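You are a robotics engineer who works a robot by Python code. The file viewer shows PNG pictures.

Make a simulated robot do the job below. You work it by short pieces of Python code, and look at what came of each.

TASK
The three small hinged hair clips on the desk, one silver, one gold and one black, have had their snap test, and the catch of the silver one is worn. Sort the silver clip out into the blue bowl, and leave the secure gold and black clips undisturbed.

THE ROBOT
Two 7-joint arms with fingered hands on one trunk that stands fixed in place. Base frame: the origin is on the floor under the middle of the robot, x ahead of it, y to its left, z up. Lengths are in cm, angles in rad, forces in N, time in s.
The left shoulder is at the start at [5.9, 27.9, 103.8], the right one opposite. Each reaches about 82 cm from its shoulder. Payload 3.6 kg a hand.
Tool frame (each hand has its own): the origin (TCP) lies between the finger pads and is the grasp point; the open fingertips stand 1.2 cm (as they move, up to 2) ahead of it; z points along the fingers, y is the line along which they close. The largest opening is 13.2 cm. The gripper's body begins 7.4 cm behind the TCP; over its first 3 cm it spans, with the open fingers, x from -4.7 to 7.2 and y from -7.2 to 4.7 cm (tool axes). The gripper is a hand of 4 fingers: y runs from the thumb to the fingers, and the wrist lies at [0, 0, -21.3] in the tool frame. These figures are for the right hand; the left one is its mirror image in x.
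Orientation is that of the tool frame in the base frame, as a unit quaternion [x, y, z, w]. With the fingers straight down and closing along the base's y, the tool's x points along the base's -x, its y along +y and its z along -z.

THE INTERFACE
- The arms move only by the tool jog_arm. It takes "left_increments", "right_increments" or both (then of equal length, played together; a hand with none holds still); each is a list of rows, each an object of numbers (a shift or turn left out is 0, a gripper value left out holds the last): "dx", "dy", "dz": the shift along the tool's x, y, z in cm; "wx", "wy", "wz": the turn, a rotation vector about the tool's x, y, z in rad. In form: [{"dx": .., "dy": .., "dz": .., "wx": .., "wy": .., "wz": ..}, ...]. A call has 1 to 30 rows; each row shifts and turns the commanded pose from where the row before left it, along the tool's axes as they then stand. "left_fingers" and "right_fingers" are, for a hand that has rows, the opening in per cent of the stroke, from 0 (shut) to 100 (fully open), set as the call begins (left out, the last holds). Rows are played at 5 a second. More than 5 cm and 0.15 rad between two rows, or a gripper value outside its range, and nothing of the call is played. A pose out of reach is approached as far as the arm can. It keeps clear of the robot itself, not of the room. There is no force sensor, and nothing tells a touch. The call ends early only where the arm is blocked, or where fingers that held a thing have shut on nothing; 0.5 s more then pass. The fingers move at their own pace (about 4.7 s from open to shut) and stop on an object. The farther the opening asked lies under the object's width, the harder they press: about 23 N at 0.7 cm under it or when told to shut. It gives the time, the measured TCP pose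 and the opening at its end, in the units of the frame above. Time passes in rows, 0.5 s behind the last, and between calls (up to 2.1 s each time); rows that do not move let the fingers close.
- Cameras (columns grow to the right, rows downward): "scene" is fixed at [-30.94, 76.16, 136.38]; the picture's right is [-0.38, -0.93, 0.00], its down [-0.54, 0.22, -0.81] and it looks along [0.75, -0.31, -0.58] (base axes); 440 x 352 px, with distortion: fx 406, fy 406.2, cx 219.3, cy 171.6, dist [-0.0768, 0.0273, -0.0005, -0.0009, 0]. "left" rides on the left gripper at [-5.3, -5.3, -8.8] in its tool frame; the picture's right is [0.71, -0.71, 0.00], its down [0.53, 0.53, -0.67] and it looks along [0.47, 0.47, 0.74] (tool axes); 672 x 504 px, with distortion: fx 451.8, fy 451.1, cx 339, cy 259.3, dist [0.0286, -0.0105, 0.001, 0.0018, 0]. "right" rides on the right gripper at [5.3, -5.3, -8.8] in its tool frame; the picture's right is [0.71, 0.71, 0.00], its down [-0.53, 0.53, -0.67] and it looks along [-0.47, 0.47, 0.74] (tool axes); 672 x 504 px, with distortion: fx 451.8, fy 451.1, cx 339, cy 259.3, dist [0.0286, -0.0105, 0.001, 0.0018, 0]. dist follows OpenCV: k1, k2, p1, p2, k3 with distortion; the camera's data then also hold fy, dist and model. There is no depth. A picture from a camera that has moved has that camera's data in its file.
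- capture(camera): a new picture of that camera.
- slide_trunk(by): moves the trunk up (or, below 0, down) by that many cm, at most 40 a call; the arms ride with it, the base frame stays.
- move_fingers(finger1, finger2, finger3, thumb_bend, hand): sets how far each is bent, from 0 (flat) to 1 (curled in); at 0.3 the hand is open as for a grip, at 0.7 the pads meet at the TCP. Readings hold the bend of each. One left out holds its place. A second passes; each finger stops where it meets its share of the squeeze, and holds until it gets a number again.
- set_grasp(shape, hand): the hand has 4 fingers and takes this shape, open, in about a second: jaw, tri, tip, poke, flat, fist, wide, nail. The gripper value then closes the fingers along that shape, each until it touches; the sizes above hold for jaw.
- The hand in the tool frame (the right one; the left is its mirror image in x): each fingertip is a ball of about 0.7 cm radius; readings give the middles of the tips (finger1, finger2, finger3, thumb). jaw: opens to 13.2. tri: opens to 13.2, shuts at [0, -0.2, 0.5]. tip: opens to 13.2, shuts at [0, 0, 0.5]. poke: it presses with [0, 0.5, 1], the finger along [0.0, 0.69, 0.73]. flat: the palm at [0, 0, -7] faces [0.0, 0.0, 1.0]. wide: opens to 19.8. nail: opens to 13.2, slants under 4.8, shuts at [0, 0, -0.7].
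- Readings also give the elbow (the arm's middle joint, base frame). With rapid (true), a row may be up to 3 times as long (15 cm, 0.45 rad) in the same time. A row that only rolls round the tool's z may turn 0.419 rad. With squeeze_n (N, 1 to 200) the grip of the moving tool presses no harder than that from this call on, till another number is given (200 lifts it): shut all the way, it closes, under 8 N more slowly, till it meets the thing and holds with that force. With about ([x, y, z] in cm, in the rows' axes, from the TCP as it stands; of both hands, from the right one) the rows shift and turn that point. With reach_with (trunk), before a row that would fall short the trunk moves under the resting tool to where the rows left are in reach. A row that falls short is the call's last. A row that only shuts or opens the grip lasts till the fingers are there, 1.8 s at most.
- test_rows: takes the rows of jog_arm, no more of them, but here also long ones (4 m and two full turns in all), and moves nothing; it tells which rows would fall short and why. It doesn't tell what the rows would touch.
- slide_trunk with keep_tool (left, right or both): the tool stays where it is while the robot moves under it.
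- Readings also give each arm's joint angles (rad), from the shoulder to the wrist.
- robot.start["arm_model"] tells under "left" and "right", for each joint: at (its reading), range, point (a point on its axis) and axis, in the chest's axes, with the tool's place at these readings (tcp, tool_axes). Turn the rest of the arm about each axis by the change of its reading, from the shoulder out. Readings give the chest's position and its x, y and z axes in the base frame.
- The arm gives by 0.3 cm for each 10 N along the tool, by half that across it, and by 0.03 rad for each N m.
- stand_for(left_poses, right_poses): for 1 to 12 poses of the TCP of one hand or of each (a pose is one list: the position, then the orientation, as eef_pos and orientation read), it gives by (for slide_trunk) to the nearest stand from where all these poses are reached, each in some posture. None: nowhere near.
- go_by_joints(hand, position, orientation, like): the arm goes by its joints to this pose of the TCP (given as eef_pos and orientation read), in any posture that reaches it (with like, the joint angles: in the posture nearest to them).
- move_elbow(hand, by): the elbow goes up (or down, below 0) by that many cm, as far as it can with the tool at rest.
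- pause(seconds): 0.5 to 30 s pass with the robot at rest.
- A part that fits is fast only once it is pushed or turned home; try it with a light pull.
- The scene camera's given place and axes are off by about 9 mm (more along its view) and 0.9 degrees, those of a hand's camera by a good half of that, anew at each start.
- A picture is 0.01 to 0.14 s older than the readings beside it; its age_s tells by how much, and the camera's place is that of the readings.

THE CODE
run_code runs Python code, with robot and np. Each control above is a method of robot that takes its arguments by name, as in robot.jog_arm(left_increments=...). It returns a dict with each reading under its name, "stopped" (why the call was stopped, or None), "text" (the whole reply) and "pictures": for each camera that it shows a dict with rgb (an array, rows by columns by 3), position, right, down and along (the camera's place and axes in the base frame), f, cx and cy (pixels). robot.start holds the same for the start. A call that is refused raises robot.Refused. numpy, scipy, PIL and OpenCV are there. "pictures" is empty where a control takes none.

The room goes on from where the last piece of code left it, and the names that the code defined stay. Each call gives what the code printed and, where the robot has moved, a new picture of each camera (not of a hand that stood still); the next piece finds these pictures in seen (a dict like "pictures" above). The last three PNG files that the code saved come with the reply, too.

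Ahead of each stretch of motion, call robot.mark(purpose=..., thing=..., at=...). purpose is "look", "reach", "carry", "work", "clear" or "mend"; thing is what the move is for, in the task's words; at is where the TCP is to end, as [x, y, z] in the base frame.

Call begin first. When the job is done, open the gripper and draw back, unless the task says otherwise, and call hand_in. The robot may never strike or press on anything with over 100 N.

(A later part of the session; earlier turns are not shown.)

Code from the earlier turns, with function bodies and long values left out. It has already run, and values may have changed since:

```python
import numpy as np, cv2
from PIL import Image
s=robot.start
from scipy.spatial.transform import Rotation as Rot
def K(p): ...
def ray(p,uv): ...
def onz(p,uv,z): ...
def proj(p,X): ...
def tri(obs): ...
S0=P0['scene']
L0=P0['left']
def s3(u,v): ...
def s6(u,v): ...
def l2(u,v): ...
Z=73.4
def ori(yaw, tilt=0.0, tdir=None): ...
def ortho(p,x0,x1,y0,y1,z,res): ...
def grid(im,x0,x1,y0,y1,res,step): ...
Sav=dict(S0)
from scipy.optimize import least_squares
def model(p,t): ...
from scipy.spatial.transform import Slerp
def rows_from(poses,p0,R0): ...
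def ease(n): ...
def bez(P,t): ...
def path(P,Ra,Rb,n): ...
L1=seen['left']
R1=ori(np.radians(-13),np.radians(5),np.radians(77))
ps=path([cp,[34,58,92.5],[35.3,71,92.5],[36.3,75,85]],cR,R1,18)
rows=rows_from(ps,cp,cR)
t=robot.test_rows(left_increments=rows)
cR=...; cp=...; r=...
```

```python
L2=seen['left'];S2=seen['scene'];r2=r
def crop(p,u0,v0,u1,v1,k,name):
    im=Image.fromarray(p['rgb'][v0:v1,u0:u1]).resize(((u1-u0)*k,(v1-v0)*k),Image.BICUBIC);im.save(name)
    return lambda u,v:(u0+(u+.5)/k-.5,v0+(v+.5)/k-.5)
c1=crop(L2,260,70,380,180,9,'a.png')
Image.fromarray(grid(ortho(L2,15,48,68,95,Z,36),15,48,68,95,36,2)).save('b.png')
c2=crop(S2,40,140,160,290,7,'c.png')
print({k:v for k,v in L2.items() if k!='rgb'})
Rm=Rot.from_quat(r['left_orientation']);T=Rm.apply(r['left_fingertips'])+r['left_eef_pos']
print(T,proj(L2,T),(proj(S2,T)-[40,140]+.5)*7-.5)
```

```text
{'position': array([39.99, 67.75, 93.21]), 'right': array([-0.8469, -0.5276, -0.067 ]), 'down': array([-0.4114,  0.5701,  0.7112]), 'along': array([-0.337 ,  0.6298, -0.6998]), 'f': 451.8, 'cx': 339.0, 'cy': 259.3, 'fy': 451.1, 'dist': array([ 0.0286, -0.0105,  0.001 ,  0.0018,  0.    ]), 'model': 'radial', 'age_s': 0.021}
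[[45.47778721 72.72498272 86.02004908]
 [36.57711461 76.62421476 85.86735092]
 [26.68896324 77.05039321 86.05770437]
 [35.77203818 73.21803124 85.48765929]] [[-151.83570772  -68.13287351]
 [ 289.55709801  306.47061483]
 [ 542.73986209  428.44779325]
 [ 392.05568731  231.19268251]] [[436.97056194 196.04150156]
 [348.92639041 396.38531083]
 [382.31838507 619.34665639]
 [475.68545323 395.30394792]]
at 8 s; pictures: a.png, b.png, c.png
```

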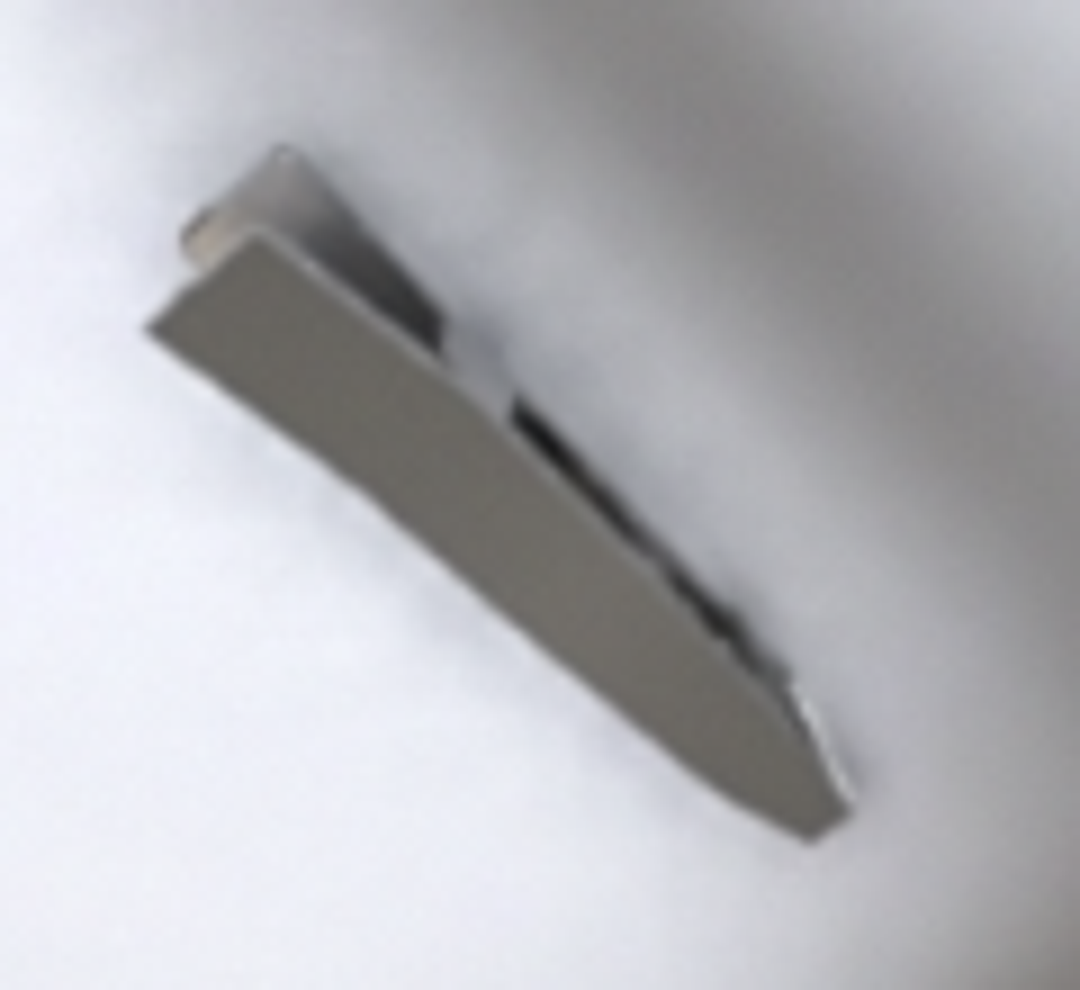

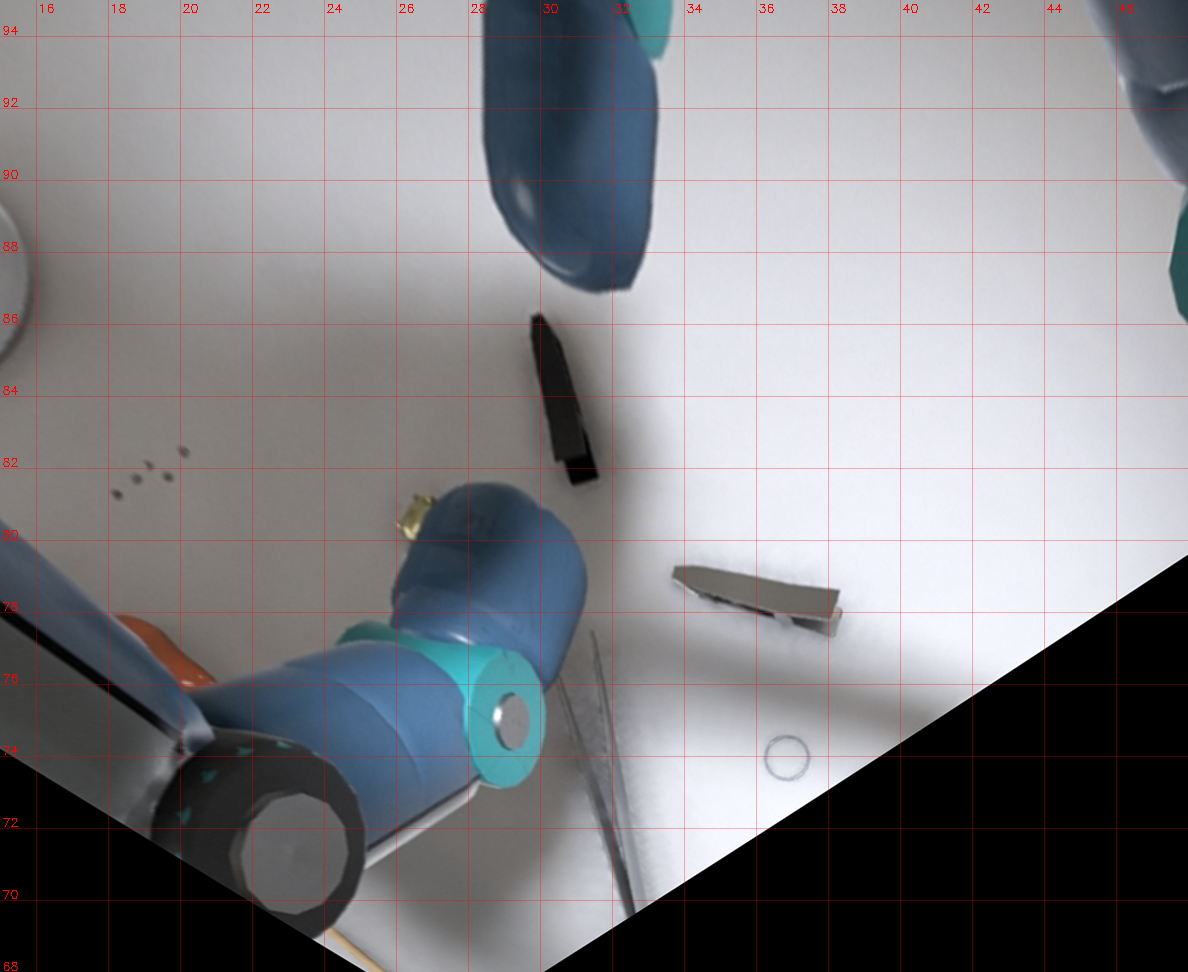

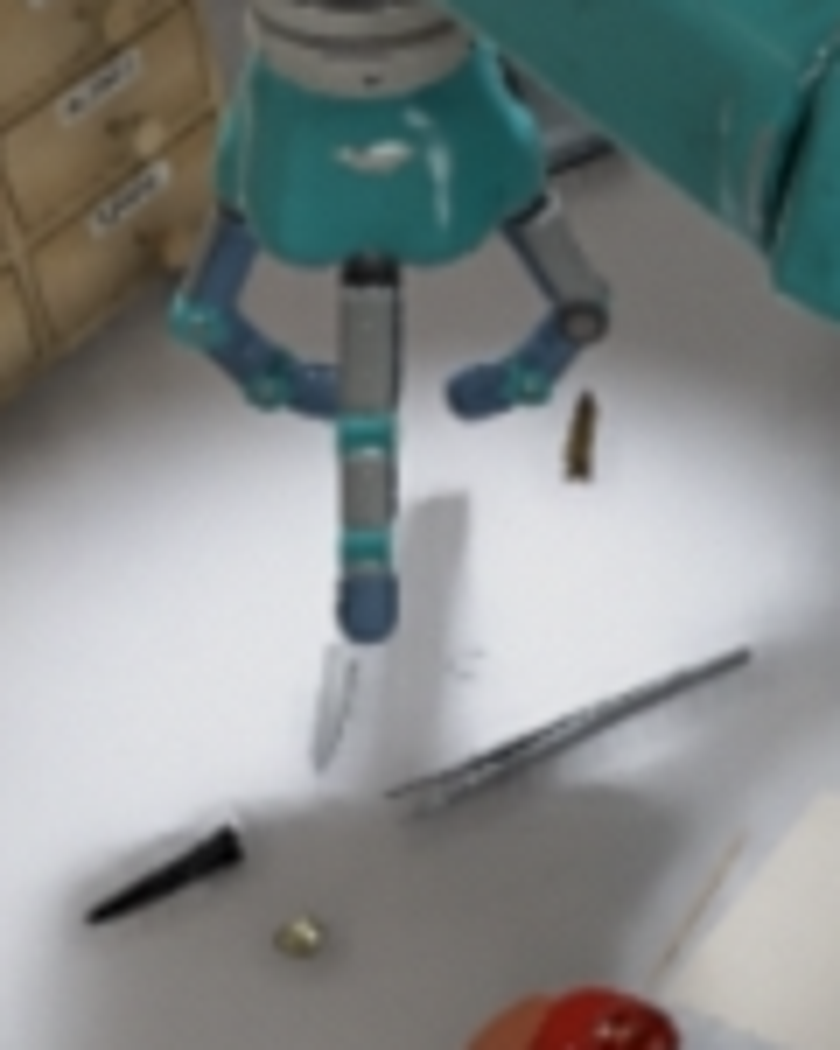

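```python
def mosaic(items,name,h=16,k=10,cols=4):
    tiles=[]
    for lab,p,(u,v) in items:
        M=np.array([[1/k,0,u-h+.5/k],[0,1/k,v-h+.5/k]])
        t=cv2.warpAffine(p['rgb'],M,(2*h*k,2*h*k),flags=cv2.INTER_CUBIC|cv2.WARP_INVERSE_MAP).copy()
        c=h*k
        for a,b in [((c-14,c),(c-5,c)),((c+5,c),(c+14,c)),((c,c-14),(c,c-5)),((c,c+5),(c,c+14))]: cv2.line(t,a,b,(255,0,0),1)
        cv2.putText(t,lab,(3,14),0,.5,(255,0,255),1);cv2.rectangle(t,(0,0),(2*c-1,2*c-1),(0,0,0),1);tiles.append(t)
    while len(tiles)%cols: tiles.append(np.zeros_like(tiles[0]))
    Image.fromarray(np.vstack([np.hstack(tiles[i:i+cols]) for i in range(0,len(tiles),cols)])).save(name)
mosaic([('L2 thumb',L2,(415,208)),('L2 f2',L2,(303,288)),('L2 f3',L2,(561,420)),('L0 f2',L0,(194,349)),('L0 f3',L0,(512,351)),('L1 f3',L1,(549,403))],'a.png',h=45,k=5,cols=3)
def blob(p,u,v,rad=3):
    g=p['rgb'].astype(float).mean(2)
    for _ in range(3):
        iu,iv=int(round(u)),int(round(v));w=g[iv-rad:iv+rad+1,iu-rad:iu+rad+1];w=np.clip(np.median(w)-w-2,0,None)
        yy,xx=np.mgrid[-rad:rad+1,-rad:rad+1];u=iu+(w*xx).sum()/w.sum();v=iv+(w*yy).sum()/w.sum()
    return u,v
cb=crop(L0,110,205,290,345,7,'b.png')
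cc=crop(L1,160,65,280,375,4,'c.png')
```

```text
at 8 s; pictures: a.png, b.png, c.png
```

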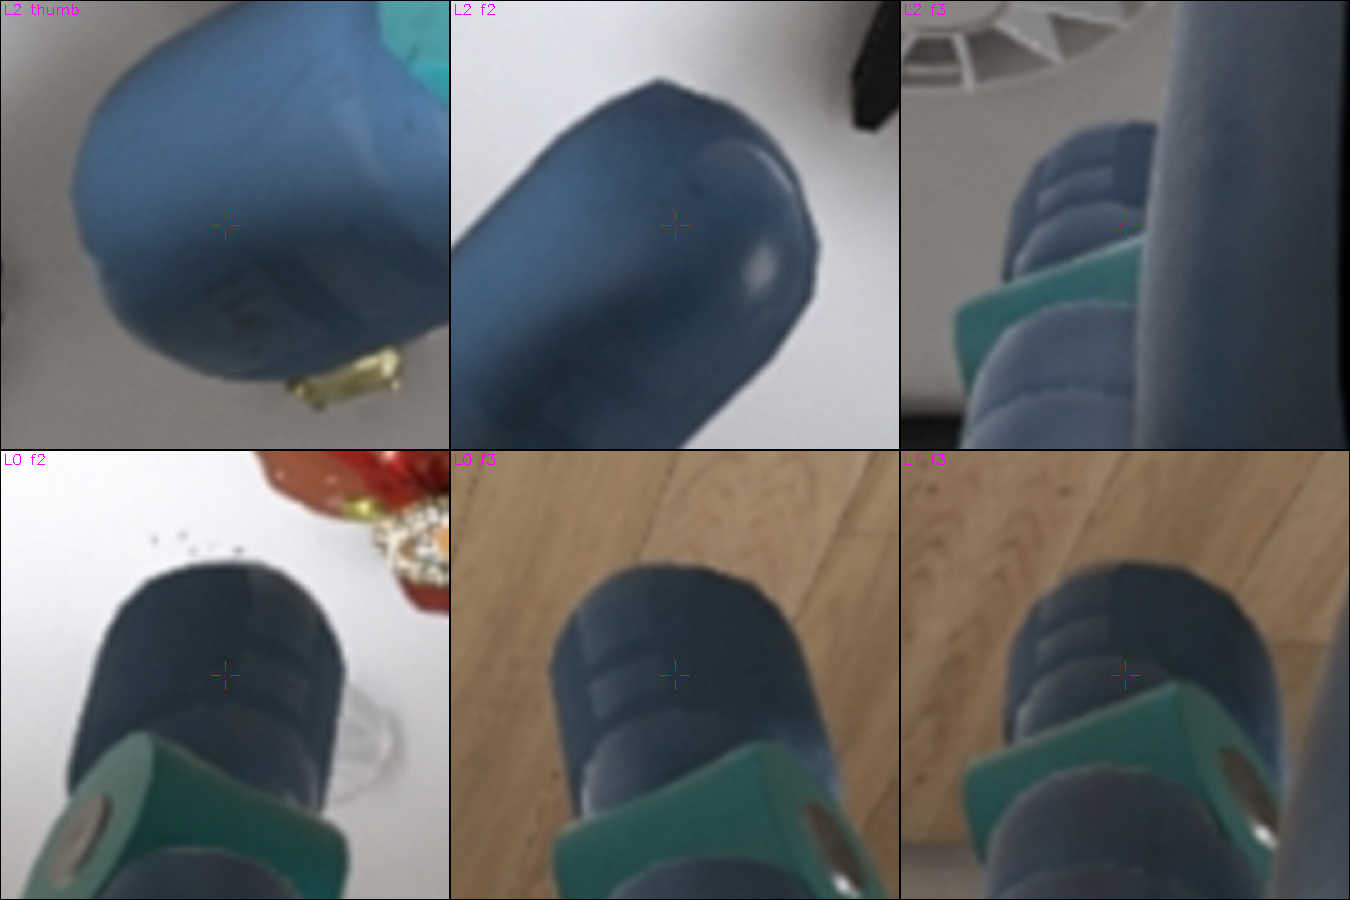

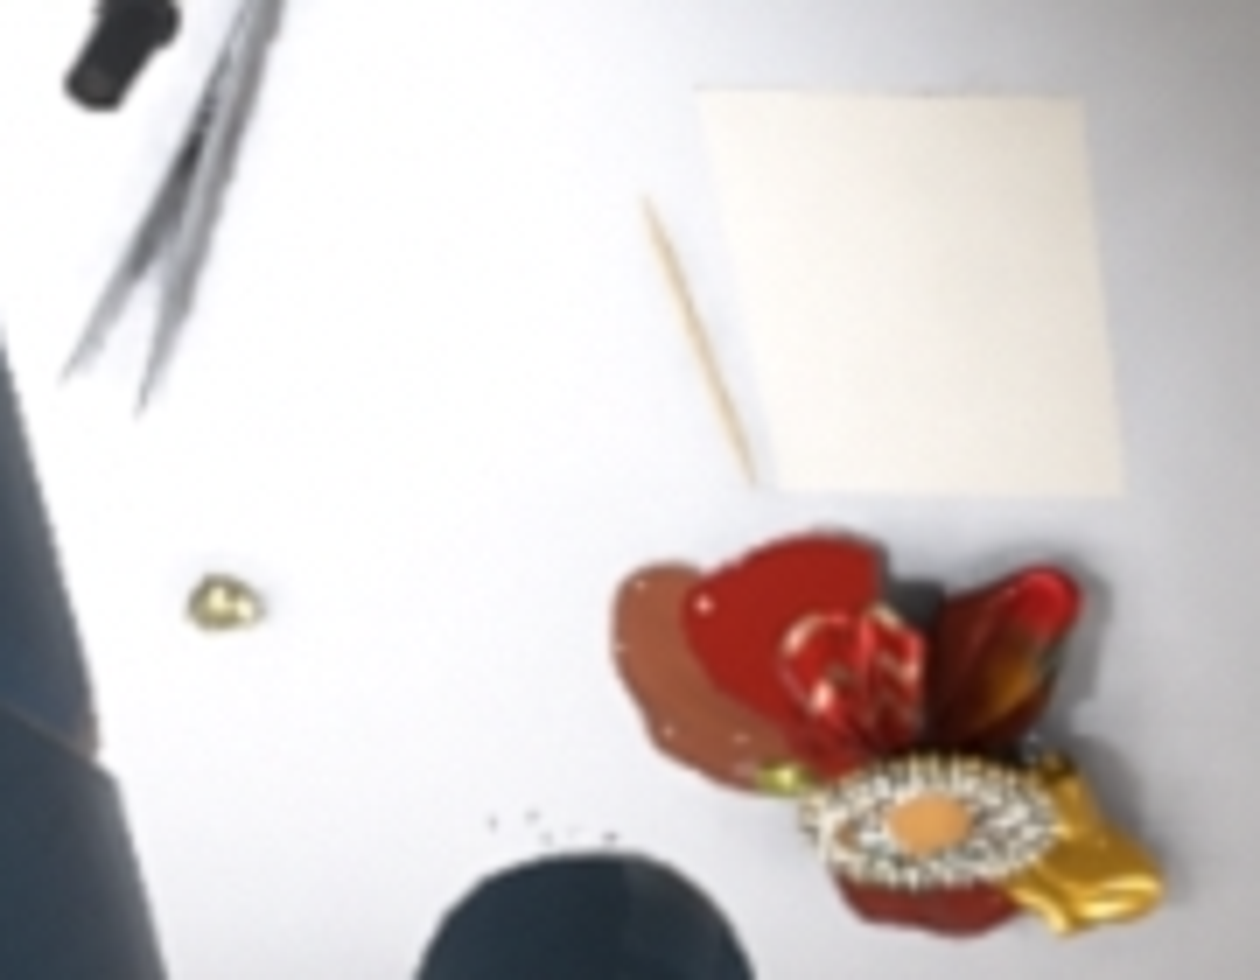

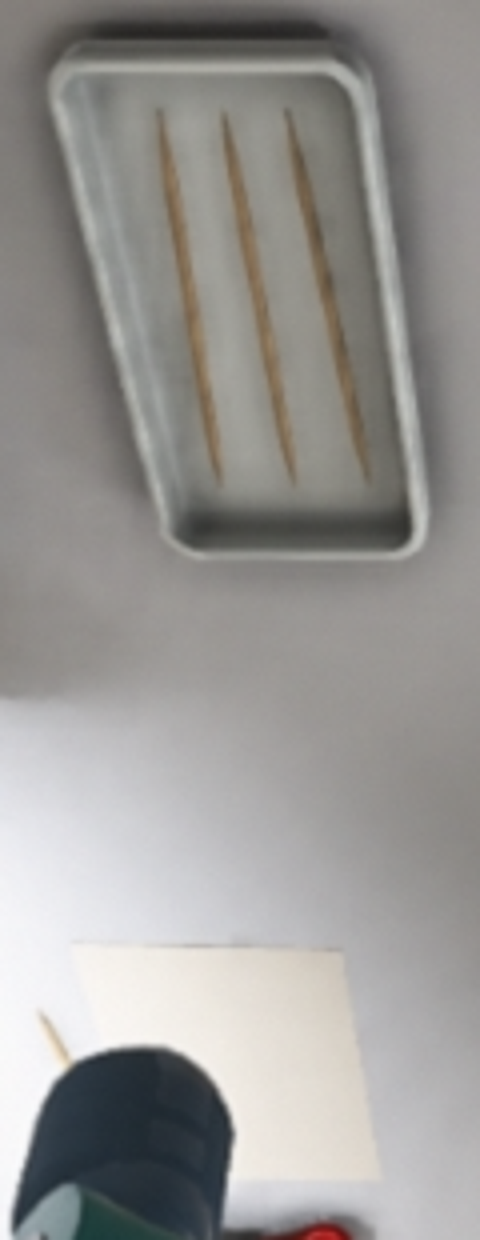

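```python
views={'S':S0,'L0':L0,'L1':L1,'L2':L2}
obs={
'card1':{'L0':cb(697,89),'L1':cc(72,943),'S':s6(829,558)},
'card2':{'L0':cb(1083,101),'L1':cc(343,952),'S':s6(974,611)},
'card3':{'L0':cb(1126,498),'L1':cc(381,1181),'S':s6(843,800)},
'card4':{'L0':cb(778,490),'S':s6(685,727)},
'g1':{'L0':cb(492,822),'L2':blob(L2,498,297,4),'S':s6(333,868)},
'g2':{'L0':cb(532,817),'L2':blob(L2,511,294),'S':s6(357,873)},
'g3':{'L0':cb(546,837),'L2':blob(L2,513,300),'S':s6(351,886)},
'g5':{'L0':cb(611,836),'L2':blob(L2,533,299,4),'S':s6(383,903)},
'tw':{'L0':cb(62,384),'L2':(408,161),'S':s6(452,561)},
'tp':{'L0':cb(643,194),'L1':cc(39,1011),'S':s6(761,590)},
't2a':{'L0':l2(499,62),'L1':cc(222,110)},'t2b':{'L0':l2(519,222),'L1':cc(296,490)},
'stip':{'L2':c1(833,826),'S':s6(394,541)},'btip':{'L2':(341.5,268),'S':s6(196,668)},'ring':{'L2':(356.7,35.7),'S':s6(521,449)},
'wheel':{'L2':(524,374),'S':s3(156,1023)},
'bottletip':{'S':s6(888,118),'L0':cb(97,84)},'brooch':{'S':s6(620,862),'L0':cb(929,822)},'bead':{'S':s6(378,683),'L0':cb(224,602)},
}
ondesk={'card1':.03,'card2':.03,'card3':.03,'card4':.03,'g1':.07,'g2':.07,'g3':.07,'g5':.07,'tp':.1,'ring':.03}
mosaic([(k+' '+v,views[v] if v!='S' else Sav,uv) for k,o_ in obs.items() for v,uv in o_.items()],'a.png',h=10,k=8,cols=8)
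# tool-frame camera
Rt=Rot.from_quat(r2['left_orientation'])
def camR(p): return Rot.from_matrix(np.array([p['right'],p['down'],p['along']]).T)
a42=np.radians(42);q=np.sqrt(.5)
TC={'position':np.array([-5.3,-5.3,-8.8]),'right':np.array([q,-q,0]),'down':np.array([q*np.cos(a42),q*np.cos(a42),-np.sin(a42)]),'along':np.array([q*np.sin(a42),q*np.sin(a42),np.cos(a42)])}
for k in ('f','fy','cx','cy','dist'): TC[k]=L2[k]
print(Rt.inv().apply(L2['position']-r2['left_eef_pos']),(Rt.inv()*camR(L2)).as_matrix().T.round(3))
tipobs=[([-0.01,-1.76,-0.59],(416,205)),([-0.03,1.76,-0.65],(305,287)),([9.7,-0.02,-1.04],(562,422)),([0.01,7.3,0.45],(194,349)),([7.34,0.05,0.48],(511,351)),([9.31,-0.05,-0.76],(549,404))]
stipobs=[(T[3],c2(468,394)),(T[2],c2(367,615))]
def adj(p,x):
    R=camR(p);qq=dict(p);qq['position']=np.array(p['position'])+R.apply(x[:3]);M=(R*Rot.from_rotvec(x[3:6])).as_matrix()
    qq['right'],qq['down'],qq['along']=M.T;return qq
def BA(views,obs,ondesk,tipobs,stipobs):
    names=list(obs);vn=[v for v in views if v!='S']
    X0=np.array([tri([(views[v],uv) for v,uv in obs[k].items()])[0] for k in names])
    def unpack(x):
        V={'S':adj(views['S'],x[6:12])}
        for i,v in enumerate(vn): V[v]=adj(adj(views[v],x[13+6*i:19+6*i]),x[:6])
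        return V,x[13+6*len(vn):].reshape(-1,3)
    def f(x):
        V,X=unpack(x);e=[x[:3]/.35,x[3:6]/.006,x[6:9]/[.6,.6,1.],x[9:12]/.01]
        for i in range(len(vn)): e+=[x[13+6*i:16+6*i]/.07,x[16+6*i:19+6*i]/.002]
        for k,P in zip(names,X):
            for v,uv in obs[k].items(): e.append((proj(V[v],P)[0]-uv)/.6)
            if k in ondesk: e.append([(P[2]-x[12]-ondesk[k])/.05])
        C=adj(TC,x[:6])
        for P,uv in tipobs: e.append((proj(C,P)[0]-uv)/3)
        for P,uv in stipobs: e.append((proj(V['S'],P)[0]-uv)/.8)
        return np.concatenate(e)
    x0=np.concatenate([np.zeros(12),[73.4],np.zeros(6*len(vn)),X0.ravel()])
    res=least_squares(f,x0,loss='soft_l1',x_scale='jac');V,X=unpack(res.x)
    sd=np.sqrt(np.diag(np.linalg.inv(res.jac.T@res.jac)))
    print('cost',res.cost,len(res.fun));print('hand',res.x[:6].round(3),sd[:6].round(3));print('scene',res.x[6:12].round(3));print('Z',res.x[12],sd[12])
    C=adj(TC,res.x[:6]);print([ (proj(C,P)[0]-uv).round(1) for P,uv in tipobs])
    for k,P in zip(names,X): print(k,P.round(2),{v:(proj(V[v],P)[0]-uv).round(1).tolist() for v,uv in obs[k].items()})
    return res.x,V,dict(zip(names,X))
xs_,V,XP=BA(views,obs,ondesk,tipobs,stipobs);Zd=xs_[12]
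for n,uv,h in [('base a',(283,145),.05),('base b',(178,238),.05),('tip a',(856,806),.1),('tip b',(812,843),.2)]:
    print(n,onz(V['L2'],c1(*uv),Zd+h).round(2))
for h in (.6,.8,1.0): print(h,onz(V['L2'],c1(257,232),Zd+h).round(2),onz(V['L2'],c1(144,329),Zd+h).round(2))
```

```text
[-5.37819341 -5.42156293 -8.65849242] [[ 0.707 -0.707  0.   ]
 [ 0.526  0.526 -0.668]
 [ 0.473  0.472  0.744]]
cost 13.565956322214051 150
hand [-0.312  0.225  0.443 -0.006 -0.009 -0.004] [0.07  0.079 0.122 0.005 0.004 0.004]
scene [ 0.177  0.02   0.35   0.001  0.001 -0.01 ]
Z 73.90534003069727 0.13976024944479892
[array([-1.5,  2.1]), array([0.1, 0.8]), array([ 1., -4.]), array([ 1.9, -2.6]), array([-1.9, -2. ]), array([5.9, 1.3])]
card1 [28.01 65.58 73.93] {'L0': [0.2, -0.3], 'L1': [-0.0, 0.2], 'S': [-0.3, -0.1]}
card2 [23.73 61.62 73.95] {'L0': [0.0, -0.0], 'L1': [-0.1, -0.1], 'S': [0.1, 0.4]}
card3 [17.91 67.79 73.93] {'L0': [-0.1, 0.0], 'L1': [0.1, -0.0], 'S': [-0.1, -0.1]}
card4 [22.23 71.8  73.96] {'L0': [-0.1, -0.3], 'S': [0.0, 0.9]}
g1 [20.87 82.91 73.97] {'L0': [0.3, 0.0], 'L2': [-0.2, 0.1], 'S': [0.4, -0.2]}
g2 [20.44 82.24 73.97] {'L0': [0.2, -0.1], 'L2': [-0.1, 0.2], 'S': [0.4, -0.2]}
g3 [19.96 82.53 73.98] {'L0': [0.1, -0.2], 'L2': [-0.1, 0.1], 'S': [0.1, 0.1]}
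g5 [19.09 81.73 73.96] {'L0': [-0.1, 0.1], 'L2': [0.1, -0.0], 'S': [-0.2, -0.1]}
tw [31.96 77.82 74.36] {'L0': [-0.3, 0.5], 'L2': [0.1, -0.2], 'S': [-0.4, 0.3]}
tp [27.38 67.99 73.99] {'L0': [0.1, 0.7], 'L1': [-0.1, -0.2], 'S': [0.3, -0.4]}
t2a [36.18 47.86 74.04] {'L0': [-0.3, -0.1], 'L1': [0.2, 0.1]}
t2b [31.63 52.26 74.46] {'L0': [0.3, 0.1], 'L1': [-0.2, -0.1]}
stip [34.06 79.56 74.04] {'L2': [0.1, -0.0], 'S': [-0.3, -0.1]}
btip [30.43 86.39 74.1 ] {'L2': [0.0, -0.0], 'S': [-0.1, -0.0]}
ring [37.09 74.56 73.94] {'L2': [-0.0, 0.0], 'S': [0.3, 0.1]}
wheel [13.99 87.33 74.91] {'L2': [-0.0, 0.0], 'S': [0.1, 0.0]}
bottletip [35.71 60.36 86.05] {'S': [0.1, 0.1], 'L0': [-0.0, 0.0]}
brooch [16.38 74.78 76.05] {'S': [-0.0, -0.0], 'L0': [0.0, -0.0]}
bead [27.51 80.76 74.21] {'S': [0.2, 0.1], 'L0': [-0.1, 0.0]}
base a [38.37 77.87 73.96]
base b [38.59 78.59 73.96]
tip a [34.02 79.4  74.01]
tip b [34.12 79.68 74.11]
0.6 [38.33 78.05 74.51] [38.57 78.81 74.51]
0.8 [38.34 77.94 74.71] [38.58 78.7  74.71]
1.0 [38.36 77.84 74.91] [38.6  78.58 74.91]
at 8 s; pictures: a.png
```

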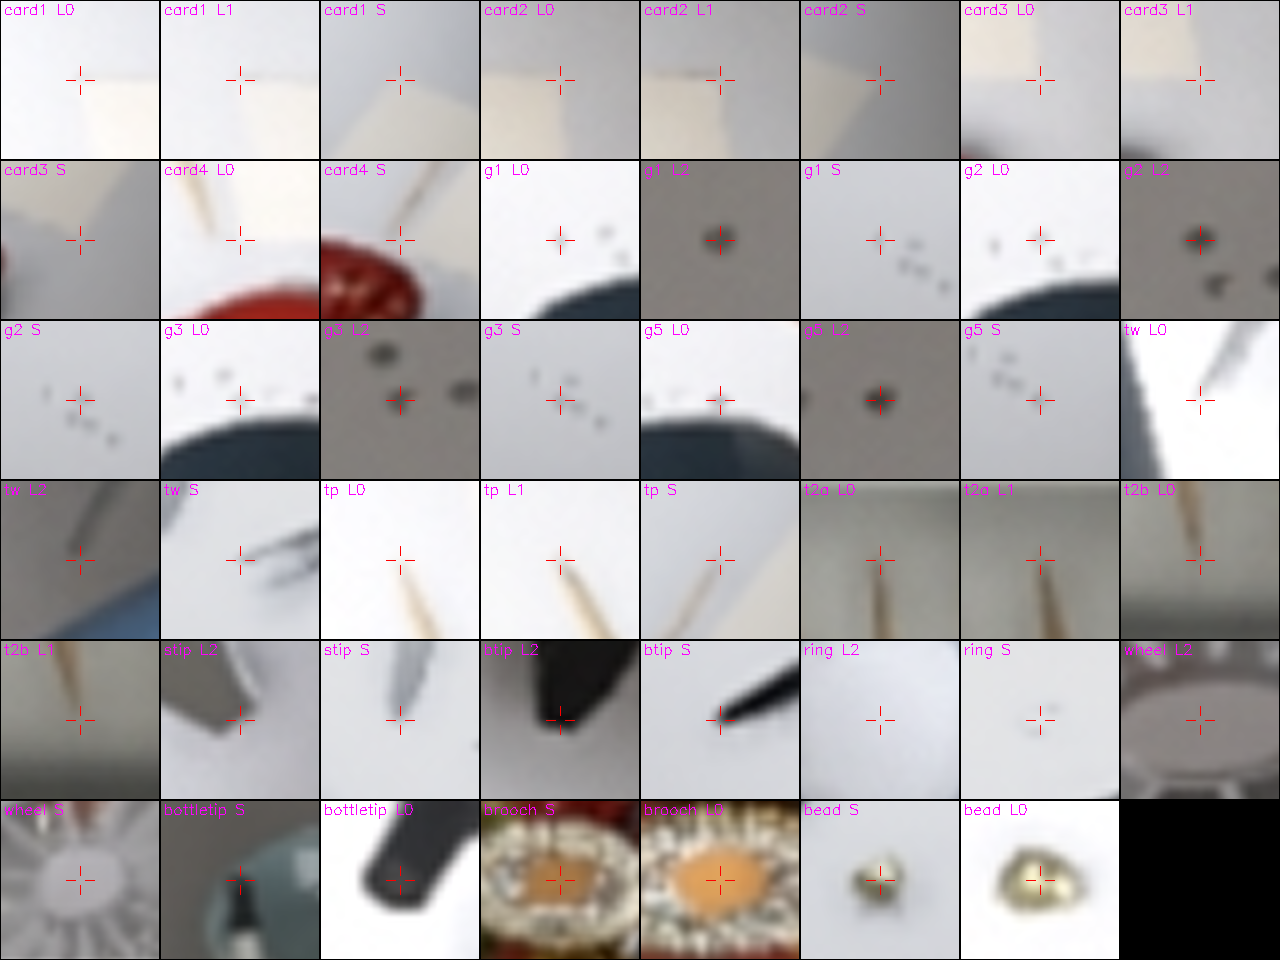

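```python
G=np.array([36.7,78.77,73.9])
for td in (58,68,80):
  for tl in (2,3,4,5):
    Rg=ori(np.radians(-22),np.radians(tl),np.radians(td))
    ps=path([cp,G+[0,0,6],G],cR,Rg,10)
    print(td,tl,robot.test_rows(left_increments=rows_from(ps,cp,cR))['text'])
```

```text
58 2 every row is in reach
left fingertips at the last pose, as now bent (base frame): [[45.5, 75.1, 75.1], [37.3, 80.3, 74.9], [27.6, 82.3, 75.1], [35.9, 77.0, 74.7]]
58 3 every row is in reach
left fingertips at the last pose, as now bent (base frame): [[45.5, 75.1, 75.2], [37.3, 80.3, 75.0], [27.6, 82.3, 75.0], [35.9, 77.0, 74.7]]
58 4 every row is in reach
left fingertips at the last pose, as now bent (base frame): [[45.5, 75.0, 75.2], [37.3, 80.3, 75.0], [27.6, 82.3, 75.0], [35.9, 77.0, 74.6]]
58 5 every row is in reach
left fingertips at the last pose, as now bent (base frame): [[45.5, 75.0, 75.2], [37.2, 80.3, 75.0], [27.6, 82.3, 75.0], [35.9, 77.0, 74.6]]
68 2 every row is in reach
left fingertips at the last pose, as now bent (base frame): [[45.5, 75.1, 75.1], [37.3, 80.3, 74.9], [27.6, 82.3, 75.1], [35.9, 77.0, 74.7]]
68 3 every row is in reach
left fingertips at the last pose, as now bent (base frame): [[45.5, 75.0, 75.1], [37.3, 80.3, 75.0], [27.6, 82.3, 75.1], [35.9, 77.0, 74.7]]
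68 4 every row is in reach
left fingertips at the last pose, as now bent (base frame): [[45.5, 75.0, 75.1], [37.3, 80.3, 75.0], [27.6, 82.3, 75.1], [35.9, 77.0, 74.6]]
68 5 every row is in reach
left fingertips at the last pose, as now bent (base frame): [[45.5, 75.0, 75.1], [37.3, 80.3, 75.0], [27.6, 82.2, 75.1], [35.9, 77.0, 74.6]]
80 2 every row is in reach
left fingertips at the last pose, as now bent (base frame): [[45.5, 75.1, 75.0], [37.3, 80.3, 74.9], [27.6, 82.3, 75.2], [35.9, 77.0, 74.7]]
80 3 every row is in reach
left fingertips at the last pose, as now bent (base frame): [[45.5, 75.0, 75.0], [37.3, 80.3, 75.0], [27.6, 82.3, 75.2], [35.9, 77.0, 74.7]]
80 4 every row is in reach
left fingertips at the last pose, as now bent (base frame): [[45.5, 75.0, 75.0], [37.3, 80.3, 75.0], [27.6, 82.3, 75.3], [35.9, 77.0, 74.6]]
80 5 every row is in reach
left fingertips at the last pose, as now bent (base frame): [[45.5, 75.0, 74.9], [37.3, 80.3, 75.0], [27.6, 82.2, 75.3], [35.9, 77.0, 74.6]]
at 8 s; pictures: scene
```

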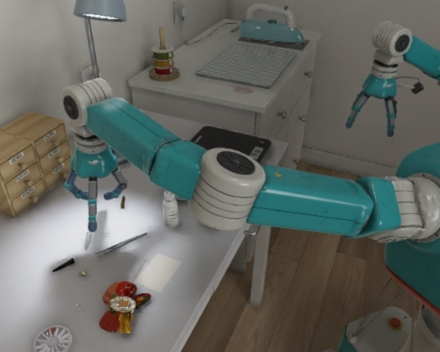

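```python
AM=s['arm_model']['left']
def fk(qj,rd):
    R=Rot.identity();t=np.zeros(3);pts=[]
    for a,p,ax,qq in zip(AM['at'],AM['point'],AM['axis'],qj):
        p=np.array(p);pts.append(R.apply(p)+t);Rj=Rot.from_rotvec(np.array(ax)/np.linalg.norm(ax)*(qq-a))
        t=t+R.apply(p-Rj.apply(p));R=R*Rj
    C=Rot.from_matrix(np.array(rd['chest axes']).T);c0=np.array(rd['chest position'])
    return C.apply(R.apply(AM['tcp'])+t)+c0, C*R*Rot.from_matrix(np.array(AM['tool_axes']).T), C.apply(pts)+c0
p_,R_,J=fk(r['left_joint angles'],r);print(p_,R_.as_quat(),J.round(1));print(r['left_eef_pos'],r['left_orientation'],cR.as_quat())
print(robot.test_rows(left_increments=[{'dx':0.0}])['text']);print(T.round(2))
lo,hi=np.array(AM['range']).T
def ik(p,R,q0,rd):
    def f(qj):
        a,b,_=fk(qj,rd);return np.concatenate([a-p,30*(b.inv()*R).as_rotvec(),.03*(qj-q0)])
    x=least_squares(f,np.clip(q0,lo+1e-4,hi-1e-4),bounds=(lo,hi));return x.x,np.linalg.norm(x.fun[:6])
for tl in (0,1,2,3,4,5,6):
    Rg=ori(np.radians(-22),np.radians(tl),np.radians(68));qq,e=ik(G,Rg,np.array(r['left_joint angles']),r);print(tl,qq.round(2),round(e,2),robot.test_rows(left_increments=rows_from(path([cp,G+[0,0,6],G],cR,Rg,10),cp,cR))['text'][:90])
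```

```text
[36.13240722 74.88094264 85.1810329 ] [0.113159   0.99256345 0.04438106 0.00656934] [[  6.2  21.4  90.5]
 [  7.8  28.   90.8]
 [  8.2  36.9  93.8]
 [ 11.9  57.5 100.8]
 [ 18.5  64.1 103.2]
 [ 35.6  73.  106.4]
 [ 35.8  73.5 100.9]]
[36.17, 74.98, 85.06] [0.113, 0.993, 0.045, 0.007] [0.11309547 0.9926262  0.043339   0.00493785]
every row is in reach
left fingertips at the last pose, as now bent (base frame): [[45.5, 72.7, 86.2], [36.6, 76.6, 86.1], [26.7, 77.0, 86.2], [35.8, 73.1, 85.7]]
[[45.48 72.72 86.02]
 [36.58 76.62 85.87]
 [26.69 77.05 86.06]
 [35.77 73.22 85.49]]
0 [ 0.84  1.65 -0.71  0.68 -1.42  1.59 -2.66] 0.0 every row is in reach
left fingertips at the last pose, as now bent (base frame): [[45.5, 
1 [ 0.81  1.67 -0.7   0.72 -1.4   1.56 -2.63] 0.0 every row is in reach
left fingertips at the last pose, as now bent (base frame): [[45.5, 
2 [ 0.77  1.69 -0.7   0.77 -1.38  1.53 -2.61] 0.0 every row is in reach
left fingertips at the last pose, as now bent (base frame): [[45.5, 
3 [ 0.74  1.72 -0.69  0.81 -1.36  1.5  -2.59] 0.0 every row is in reach
left fingertips at the last pose, as now bent (base frame): [[45.5, 
4 [ 0.71  1.74 -0.7   0.84 -1.34  1.47 -2.57] 0.0 every row is in reach
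left fingertips at the last pose, as now bent (base frame): [[45.5, 
5 [ 0.69  1.76 -0.7   0.88 -1.32  1.44 -2.56] 0.0 every row is in reach
left fingertips at the last pose, as now bent (base frame): [[45.5, 
6 [ 0.67  1.78 -0.71  0.91 -1.3   1.41 -2.54] 0.0 every row is in reach
left fingertips at the last pose, as now bent (base frame): [[45.5,
at 8 s; pictures: scene
```

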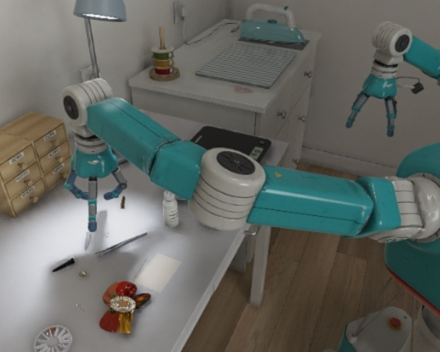

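```python
cp=np.array([36.18,74.93,85.03])
Rg=ori(np.radians(-22))
robot.mark(purpose='reach',thing='silver hair clip',at=[36.7,78.8,74.0])
ps=path([cp,G+[0,0,7],G+[0,0,2.2]],cR,Rg,9)
r=robot.jog_arm(left_increments=rows_from(ps,cp,cR),left_fingers=14);print(r['text']);cp,cR=ps[-1]
```

```text
time: 10.2
left_eef_pos: [36.75, 78.77, 76.07]
left_orientation: [0.192, 0.981, 0.002, -0.001]
left_opening: 1.82
left_shape: nail
left_bend: [0.05, 0.7, 0.05, 0.58]
left_fingertips: [[-9.58, -0.02, -0.93], [0.0, 1.61, -0.75], [9.65, -0.01, -0.94], [0.05, -1.66, -0.7]]
left_joint angles: [0.895, 1.658, -0.67, 0.66, -1.48, 1.656, -2.667]
left_elbow: [17.11, 57.76, 95.01]
right_eef_pos: [41.7, 3.51, 86.85]
right_orientation: [0.0, 1.0, 0.0, -0.002]
right_opening: 13.16
right_shape: jaw
right_bend: [0.3, 0.3, 0.3, 0.3]
right_fingertips: [[7.19, 0.02, 0.54], [-0.01, 7.24, 0.59], [-7.23, 0.0, 0.51], [0.04, -7.32, 0.46]]
right_joint angles: [1.854, 0.307, -0.84, 1.496, 1.613, -2.012, 0.024]
right_elbow: [39.6, -22.54, 95.99]
left joints allow a turn about the tool's z of: [0.349, -5.585]
trunk travel left (down, up): [-18.5, 49.0]
chest position: [4.33, -0.01, 90.76]
chest axes: [[0.9787, 0.0, -0.2054], [0.0, 1.0, -0.0001], [0.2054, 0.0001, 0.9787]]
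at 10 s; pictures: scene, left
```

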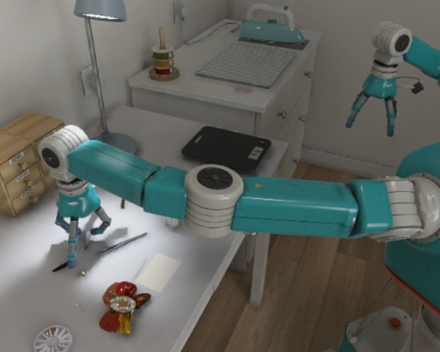

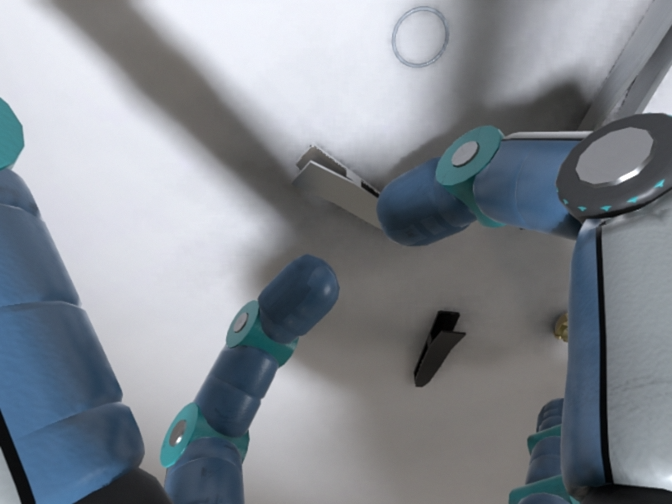

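```python
L3=seen['left'];S3=seen['scene'];r3=r
c3=crop(L3,270,125,430,295,6,'a.png')
c4=crop(S3,45,180,135,295,9,'b.png')
Rm=Rot.from_quat(r['left_orientation']);T3=Rm.apply(r['left_fingertips'])+r['left_eef_pos']
print(Rm.inv().apply(L3['position']-r['left_eef_pos']))
print((proj(V['S'],T3)-[45,180]+.5)*9-.5)
A3=adj(L3,xs_[:6])
for n,P in [('ring',XP['ring']),('btip',XP['btip']),('ba',[38.37,77.87,73.96]),('bb',[38.59,78.59,73.96]),('ta',[38.36,77.86,74.87]),('tb',[38.6,78.6,74.87])]:
    uv=proj(A3,P)[0];print(n,uv.round(1),((uv-[270,125]+.5)*6-.5).round())
mosaic([('ring',L3,(420,36.5)),('btip',L3,(421,385)),('ringL2',L2,(356.7,35.7)),('btipL2',L2,(341.5,268)),('bt',L3,(448,320)),('bt',L2,(362,220))],'c.png',h=36,k=6,cols=3)
```

```text
[-5.37557589 -5.38298852 -8.7438446 ]
[[463.56917393 192.59096059]
 [293.65055573 458.13364247]
 [238.02479374 768.26013197]
 [431.68125692 464.06592918]]
ring [418.6  38.8] [ 894. -514.]
btip [418.6 383.9] [ 894. 1556.]
ba [311.5 144.9] [252. 122.]
bb [294.5 164.5] [149. 239.]
ta [310.  162.9] [242. 230.]
tb [291.  183.4] [128. 353.]
at 10 s; pictures: a.png, b.png, c.png
```

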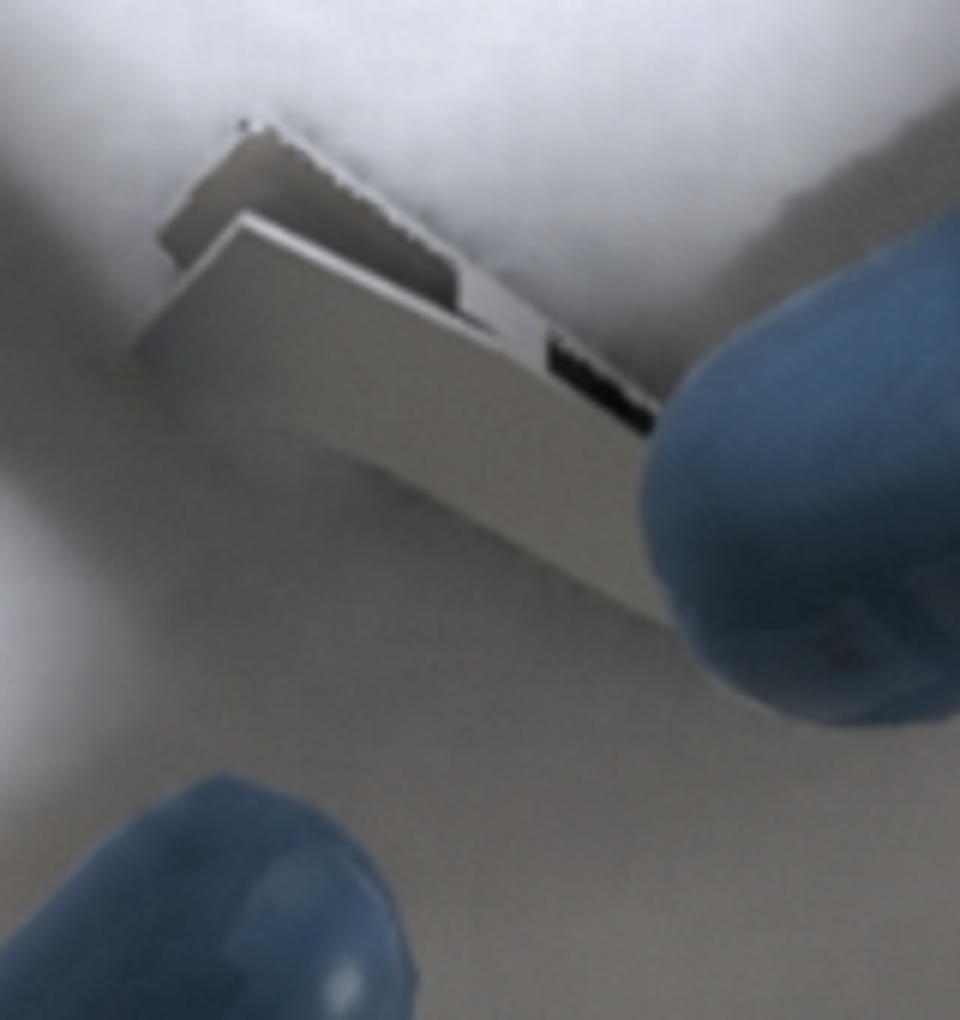

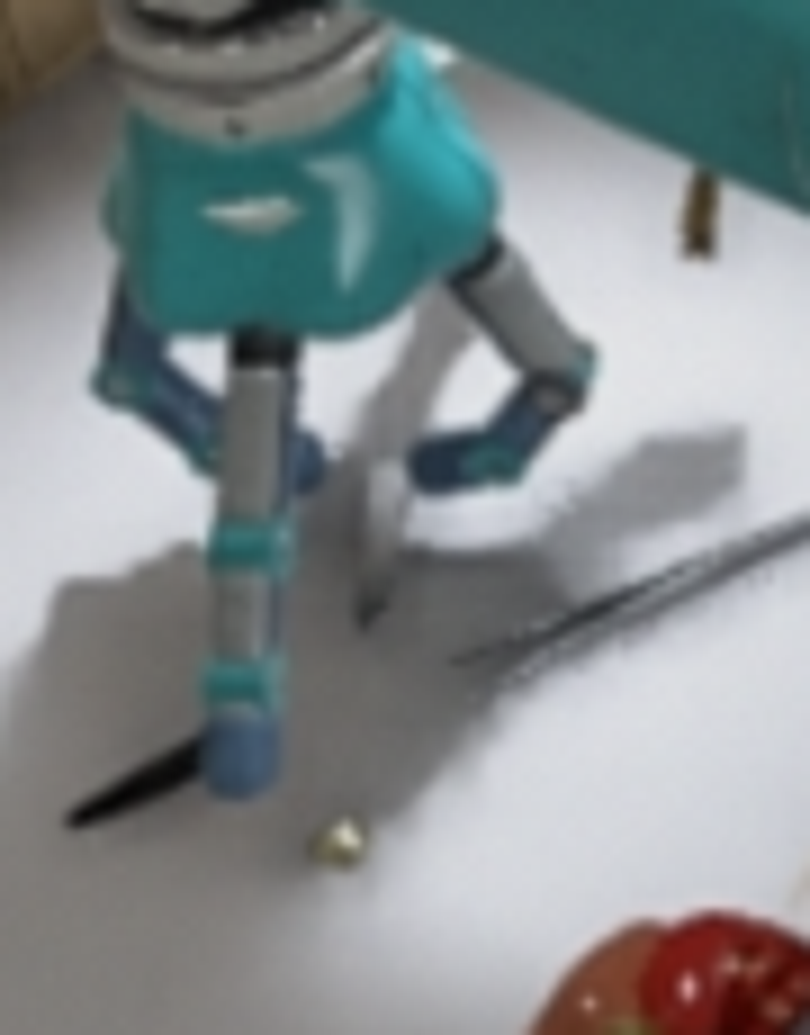

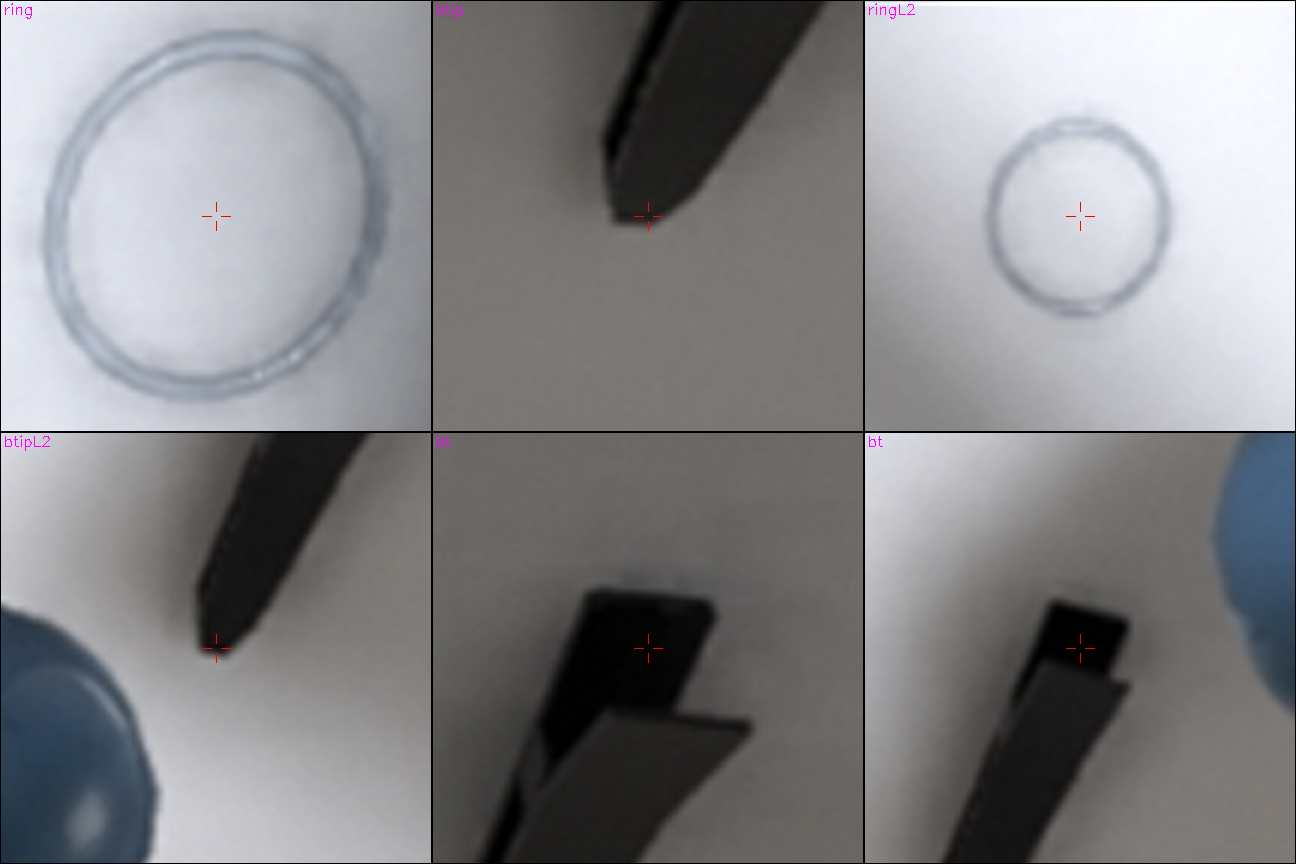

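```python
views['L3']=L3
obs['ring']={'L2':(356.5,36.0),'S':s6(521,449),'L3':(419.8,37.5)}
obs['btip']={'L2':(341.3,269),'S':s6(196,668),'L3':(419,386.3)}
obs['ba']={'L2':c1(283,145),'L3':c3(255,116)};obs['bb']={'L2':c1(178,238),'L3':c3(153,236)}
obs['ta']={'L2':c1(257,234),'L3':c3(244,223)};obs['tb']={'L2':c1(144,329),'L3':c3(130,352)}
obs['k1']={'L2':(362-28/6,220-48/6),'L3':(448-60/6,320-57/6)};obs['k2']={'L2':(362+51/6,220-29/6),'L3':(448+66/6,320-46/6)};obs['k3']={'L2':(362+51/6,220+36/6),'L3':(448+104/6,320+77/6)}
ondesk.update({'ba':.03,'bb':.03,'k1':0.,'k2':0.})
tipobs2=tipobs+[([0.05,-1.66,-0.7],c3(822,535)),([0,1.61,-0.75],c3(265,940))]
stip2=stipobs+[(T3[2],c4(238,762)),(T3[3],c4(438,467)),(T3[1],c4(298,463))]
xs_,V,XP=BA(views,obs,ondesk,tipobs2,stip2);Zd=xs_[12]
# TCP implied by the fitted camera
Ct=adj(TC,xs_[:6]);Rtool=camR(V['L3'])*camR(Ct).inv();ptool=V['L3']['position']-Rtool.apply(Ct['position']);print('tcp',ptool,Rtool.as_quat())
for k in ('ba','bb','stip','bead','ring'): print(k,Rtool.inv().apply(XP[k]-ptool).round(2))
crop(Sav,155,165,210,210,18,'a.png')
Image.fromarray(np.hstack([cv2.resize(L0['rgb'][0:160,70:170],None,fx=6,fy=6,interpolation=cv2.INTER_CUBIC),cv2.resize(L1['rgb'][0:160,0:100],None,fx=6,fy=6,interpolation=cv2.INTER_CUBIC)])).save('b.png')
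```

```text
cost 18.760462730965894 202
hand [-0.298  0.246  0.454 -0.007 -0.009 -0.005] [0.062 0.061 0.104 0.004 0.003 0.004]
scene [ 0.268  0.058  0.291  0.002 -0.    -0.01 ]
Z 73.95180793587988 0.09373938204546886
[array([-1.7,  1. ]), array([-0.2, -0.1]), array([ 1. , -4.5]), array([ 1.7, -3.3]), array([-2. , -2.7]), array([5.9, 0.7]), array([ 6.4, -0.5]), array([-4.3,  6.1])]
card1 [28.   65.6  73.98] {'L0': [0.1, -0.3], 'L1': [-0.0, 0.2], 'S': [-0.3, -0.1]}
card2 [23.73 61.64 74.  ] {'L0': [0.0, -0.0], 'L1': [-0.1, -0.1], 'S': [0.1, 0.4]}
card3 [17.9  67.81 73.98] {'L0': [-0.1, 0.0], 'L1': [0.2, -0.0], 'S': [-0.2, -0.2]}
card4 [22.22 71.81 74.  ] {'L0': [-0.1, -0.3], 'S': [0.1, 0.9]}
g1 [20.86 82.92 74.01] {'L0': [0.3, 0.0], 'L2': [-0.2, 0.2], 'S': [0.4, -0.2]}
g2 [20.43 82.25 74.01] {'L0': [0.2, -0.1], 'L2': [-0.1, 0.2], 'S': [0.4, -0.2]}
g3 [19.95 82.54 74.03] {'L0': [0.1, -0.2], 'L2': [-0.1, 0.1], 'S': [0.1, 0.1]}
g5 [19.08 81.75 74.01] {'L0': [-0.1, 0.1], 'L2': [0.1, -0.0], 'S': [-0.2, -0.2]}
tw [31.95 77.83 74.41] {'L0': [-0.3, 0.4], 'L2': [0.1, -0.2], 'S': [-0.3, 0.3]}
tp [27.37 68.01 74.03] {'L0': [0.1, 0.7], 'L1': [-0.1, -0.2], 'S': [0.4, -0.4]}
t2a [36.16 47.89 74.06] {'L0': [-0.3, -0.1], 'L1': [0.2, 0.1]}
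t2b [31.62 52.28 74.49] {'L0': [0.3, 0.1], 'L1': [-0.2, -0.1]}
stip [34.05 79.57 74.08] {'L2': [0.0, -0.0], 'S': [-0.2, -0.1]}
btip [30.4  86.44 74.19] {'L2': [-0.1, -0.1], 'S': [-0.2, -0.1], 'L3': [0.1, -0.0]}
ring [37.08 74.57 73.98] {'L2': [-0.1, -0.1], 'S': [0.3, 0.1], 'L3': [0.0, 0.1]}
wheel [13.97 87.36 74.95] {'L2': [-0.0, 0.0], 'S': [0.1, 0.0]}
bottletip [35.69 60.36 86.09] {'S': [0.2, 0.1], 'L0': [-0.1, 0.0]}
brooch [16.37 74.8  76.09] {'S': [-0.1, -0.0], 'L0': [0.0, -0.0]}
bead [27.5  80.78 74.25] {'S': [0.2, 0.1], 'L0': [-0.1, 0.1]}
ba [38.35 77.87 73.98] {'L2': [0.0, -0.1], 'L3': [0.0, 0.1]}
bb [38.57 78.6  73.98] {'L2': [0.1, 0.1], 'L3': [-0.1, -0.0]}
ta [38.3  78.06 74.54] {'L2': [0.1, -0.0], 'L3': [-0.0, 0.0]}
tb [38.58 78.6  74.92] {'L2': [-0.1, 0.0], 'L3': [0.1, -0.0]}
k1 [31.99 82.22 73.95] {'L2': [0.1, 0.0], 'L3': [-0.1, -0.0]}
k2 [31.27 82.   73.96] {'L2': [0.0, 0.2], 'L3': [-0.0, -0.1]}
k3 [31.31 81.89 74.97] {'L2': [0.0, -0.0], 'L3': [-0.0, 0.0]}
tcp [36.79797899 78.68508342 75.95896512] [1.91949787e-01 9.81403999e-01 1.18730275e-03 2.47120901e-04]
ba [-1.75 -0.17  1.98]
bb [-1.67  0.58  1.98]
stip [ 2.88 -0.23  1.88]
bead [ 9.4  -1.57  1.7 ]
ring [-1.81 -3.71  1.97]
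at 10 s; pictures: a.png, b.png
```

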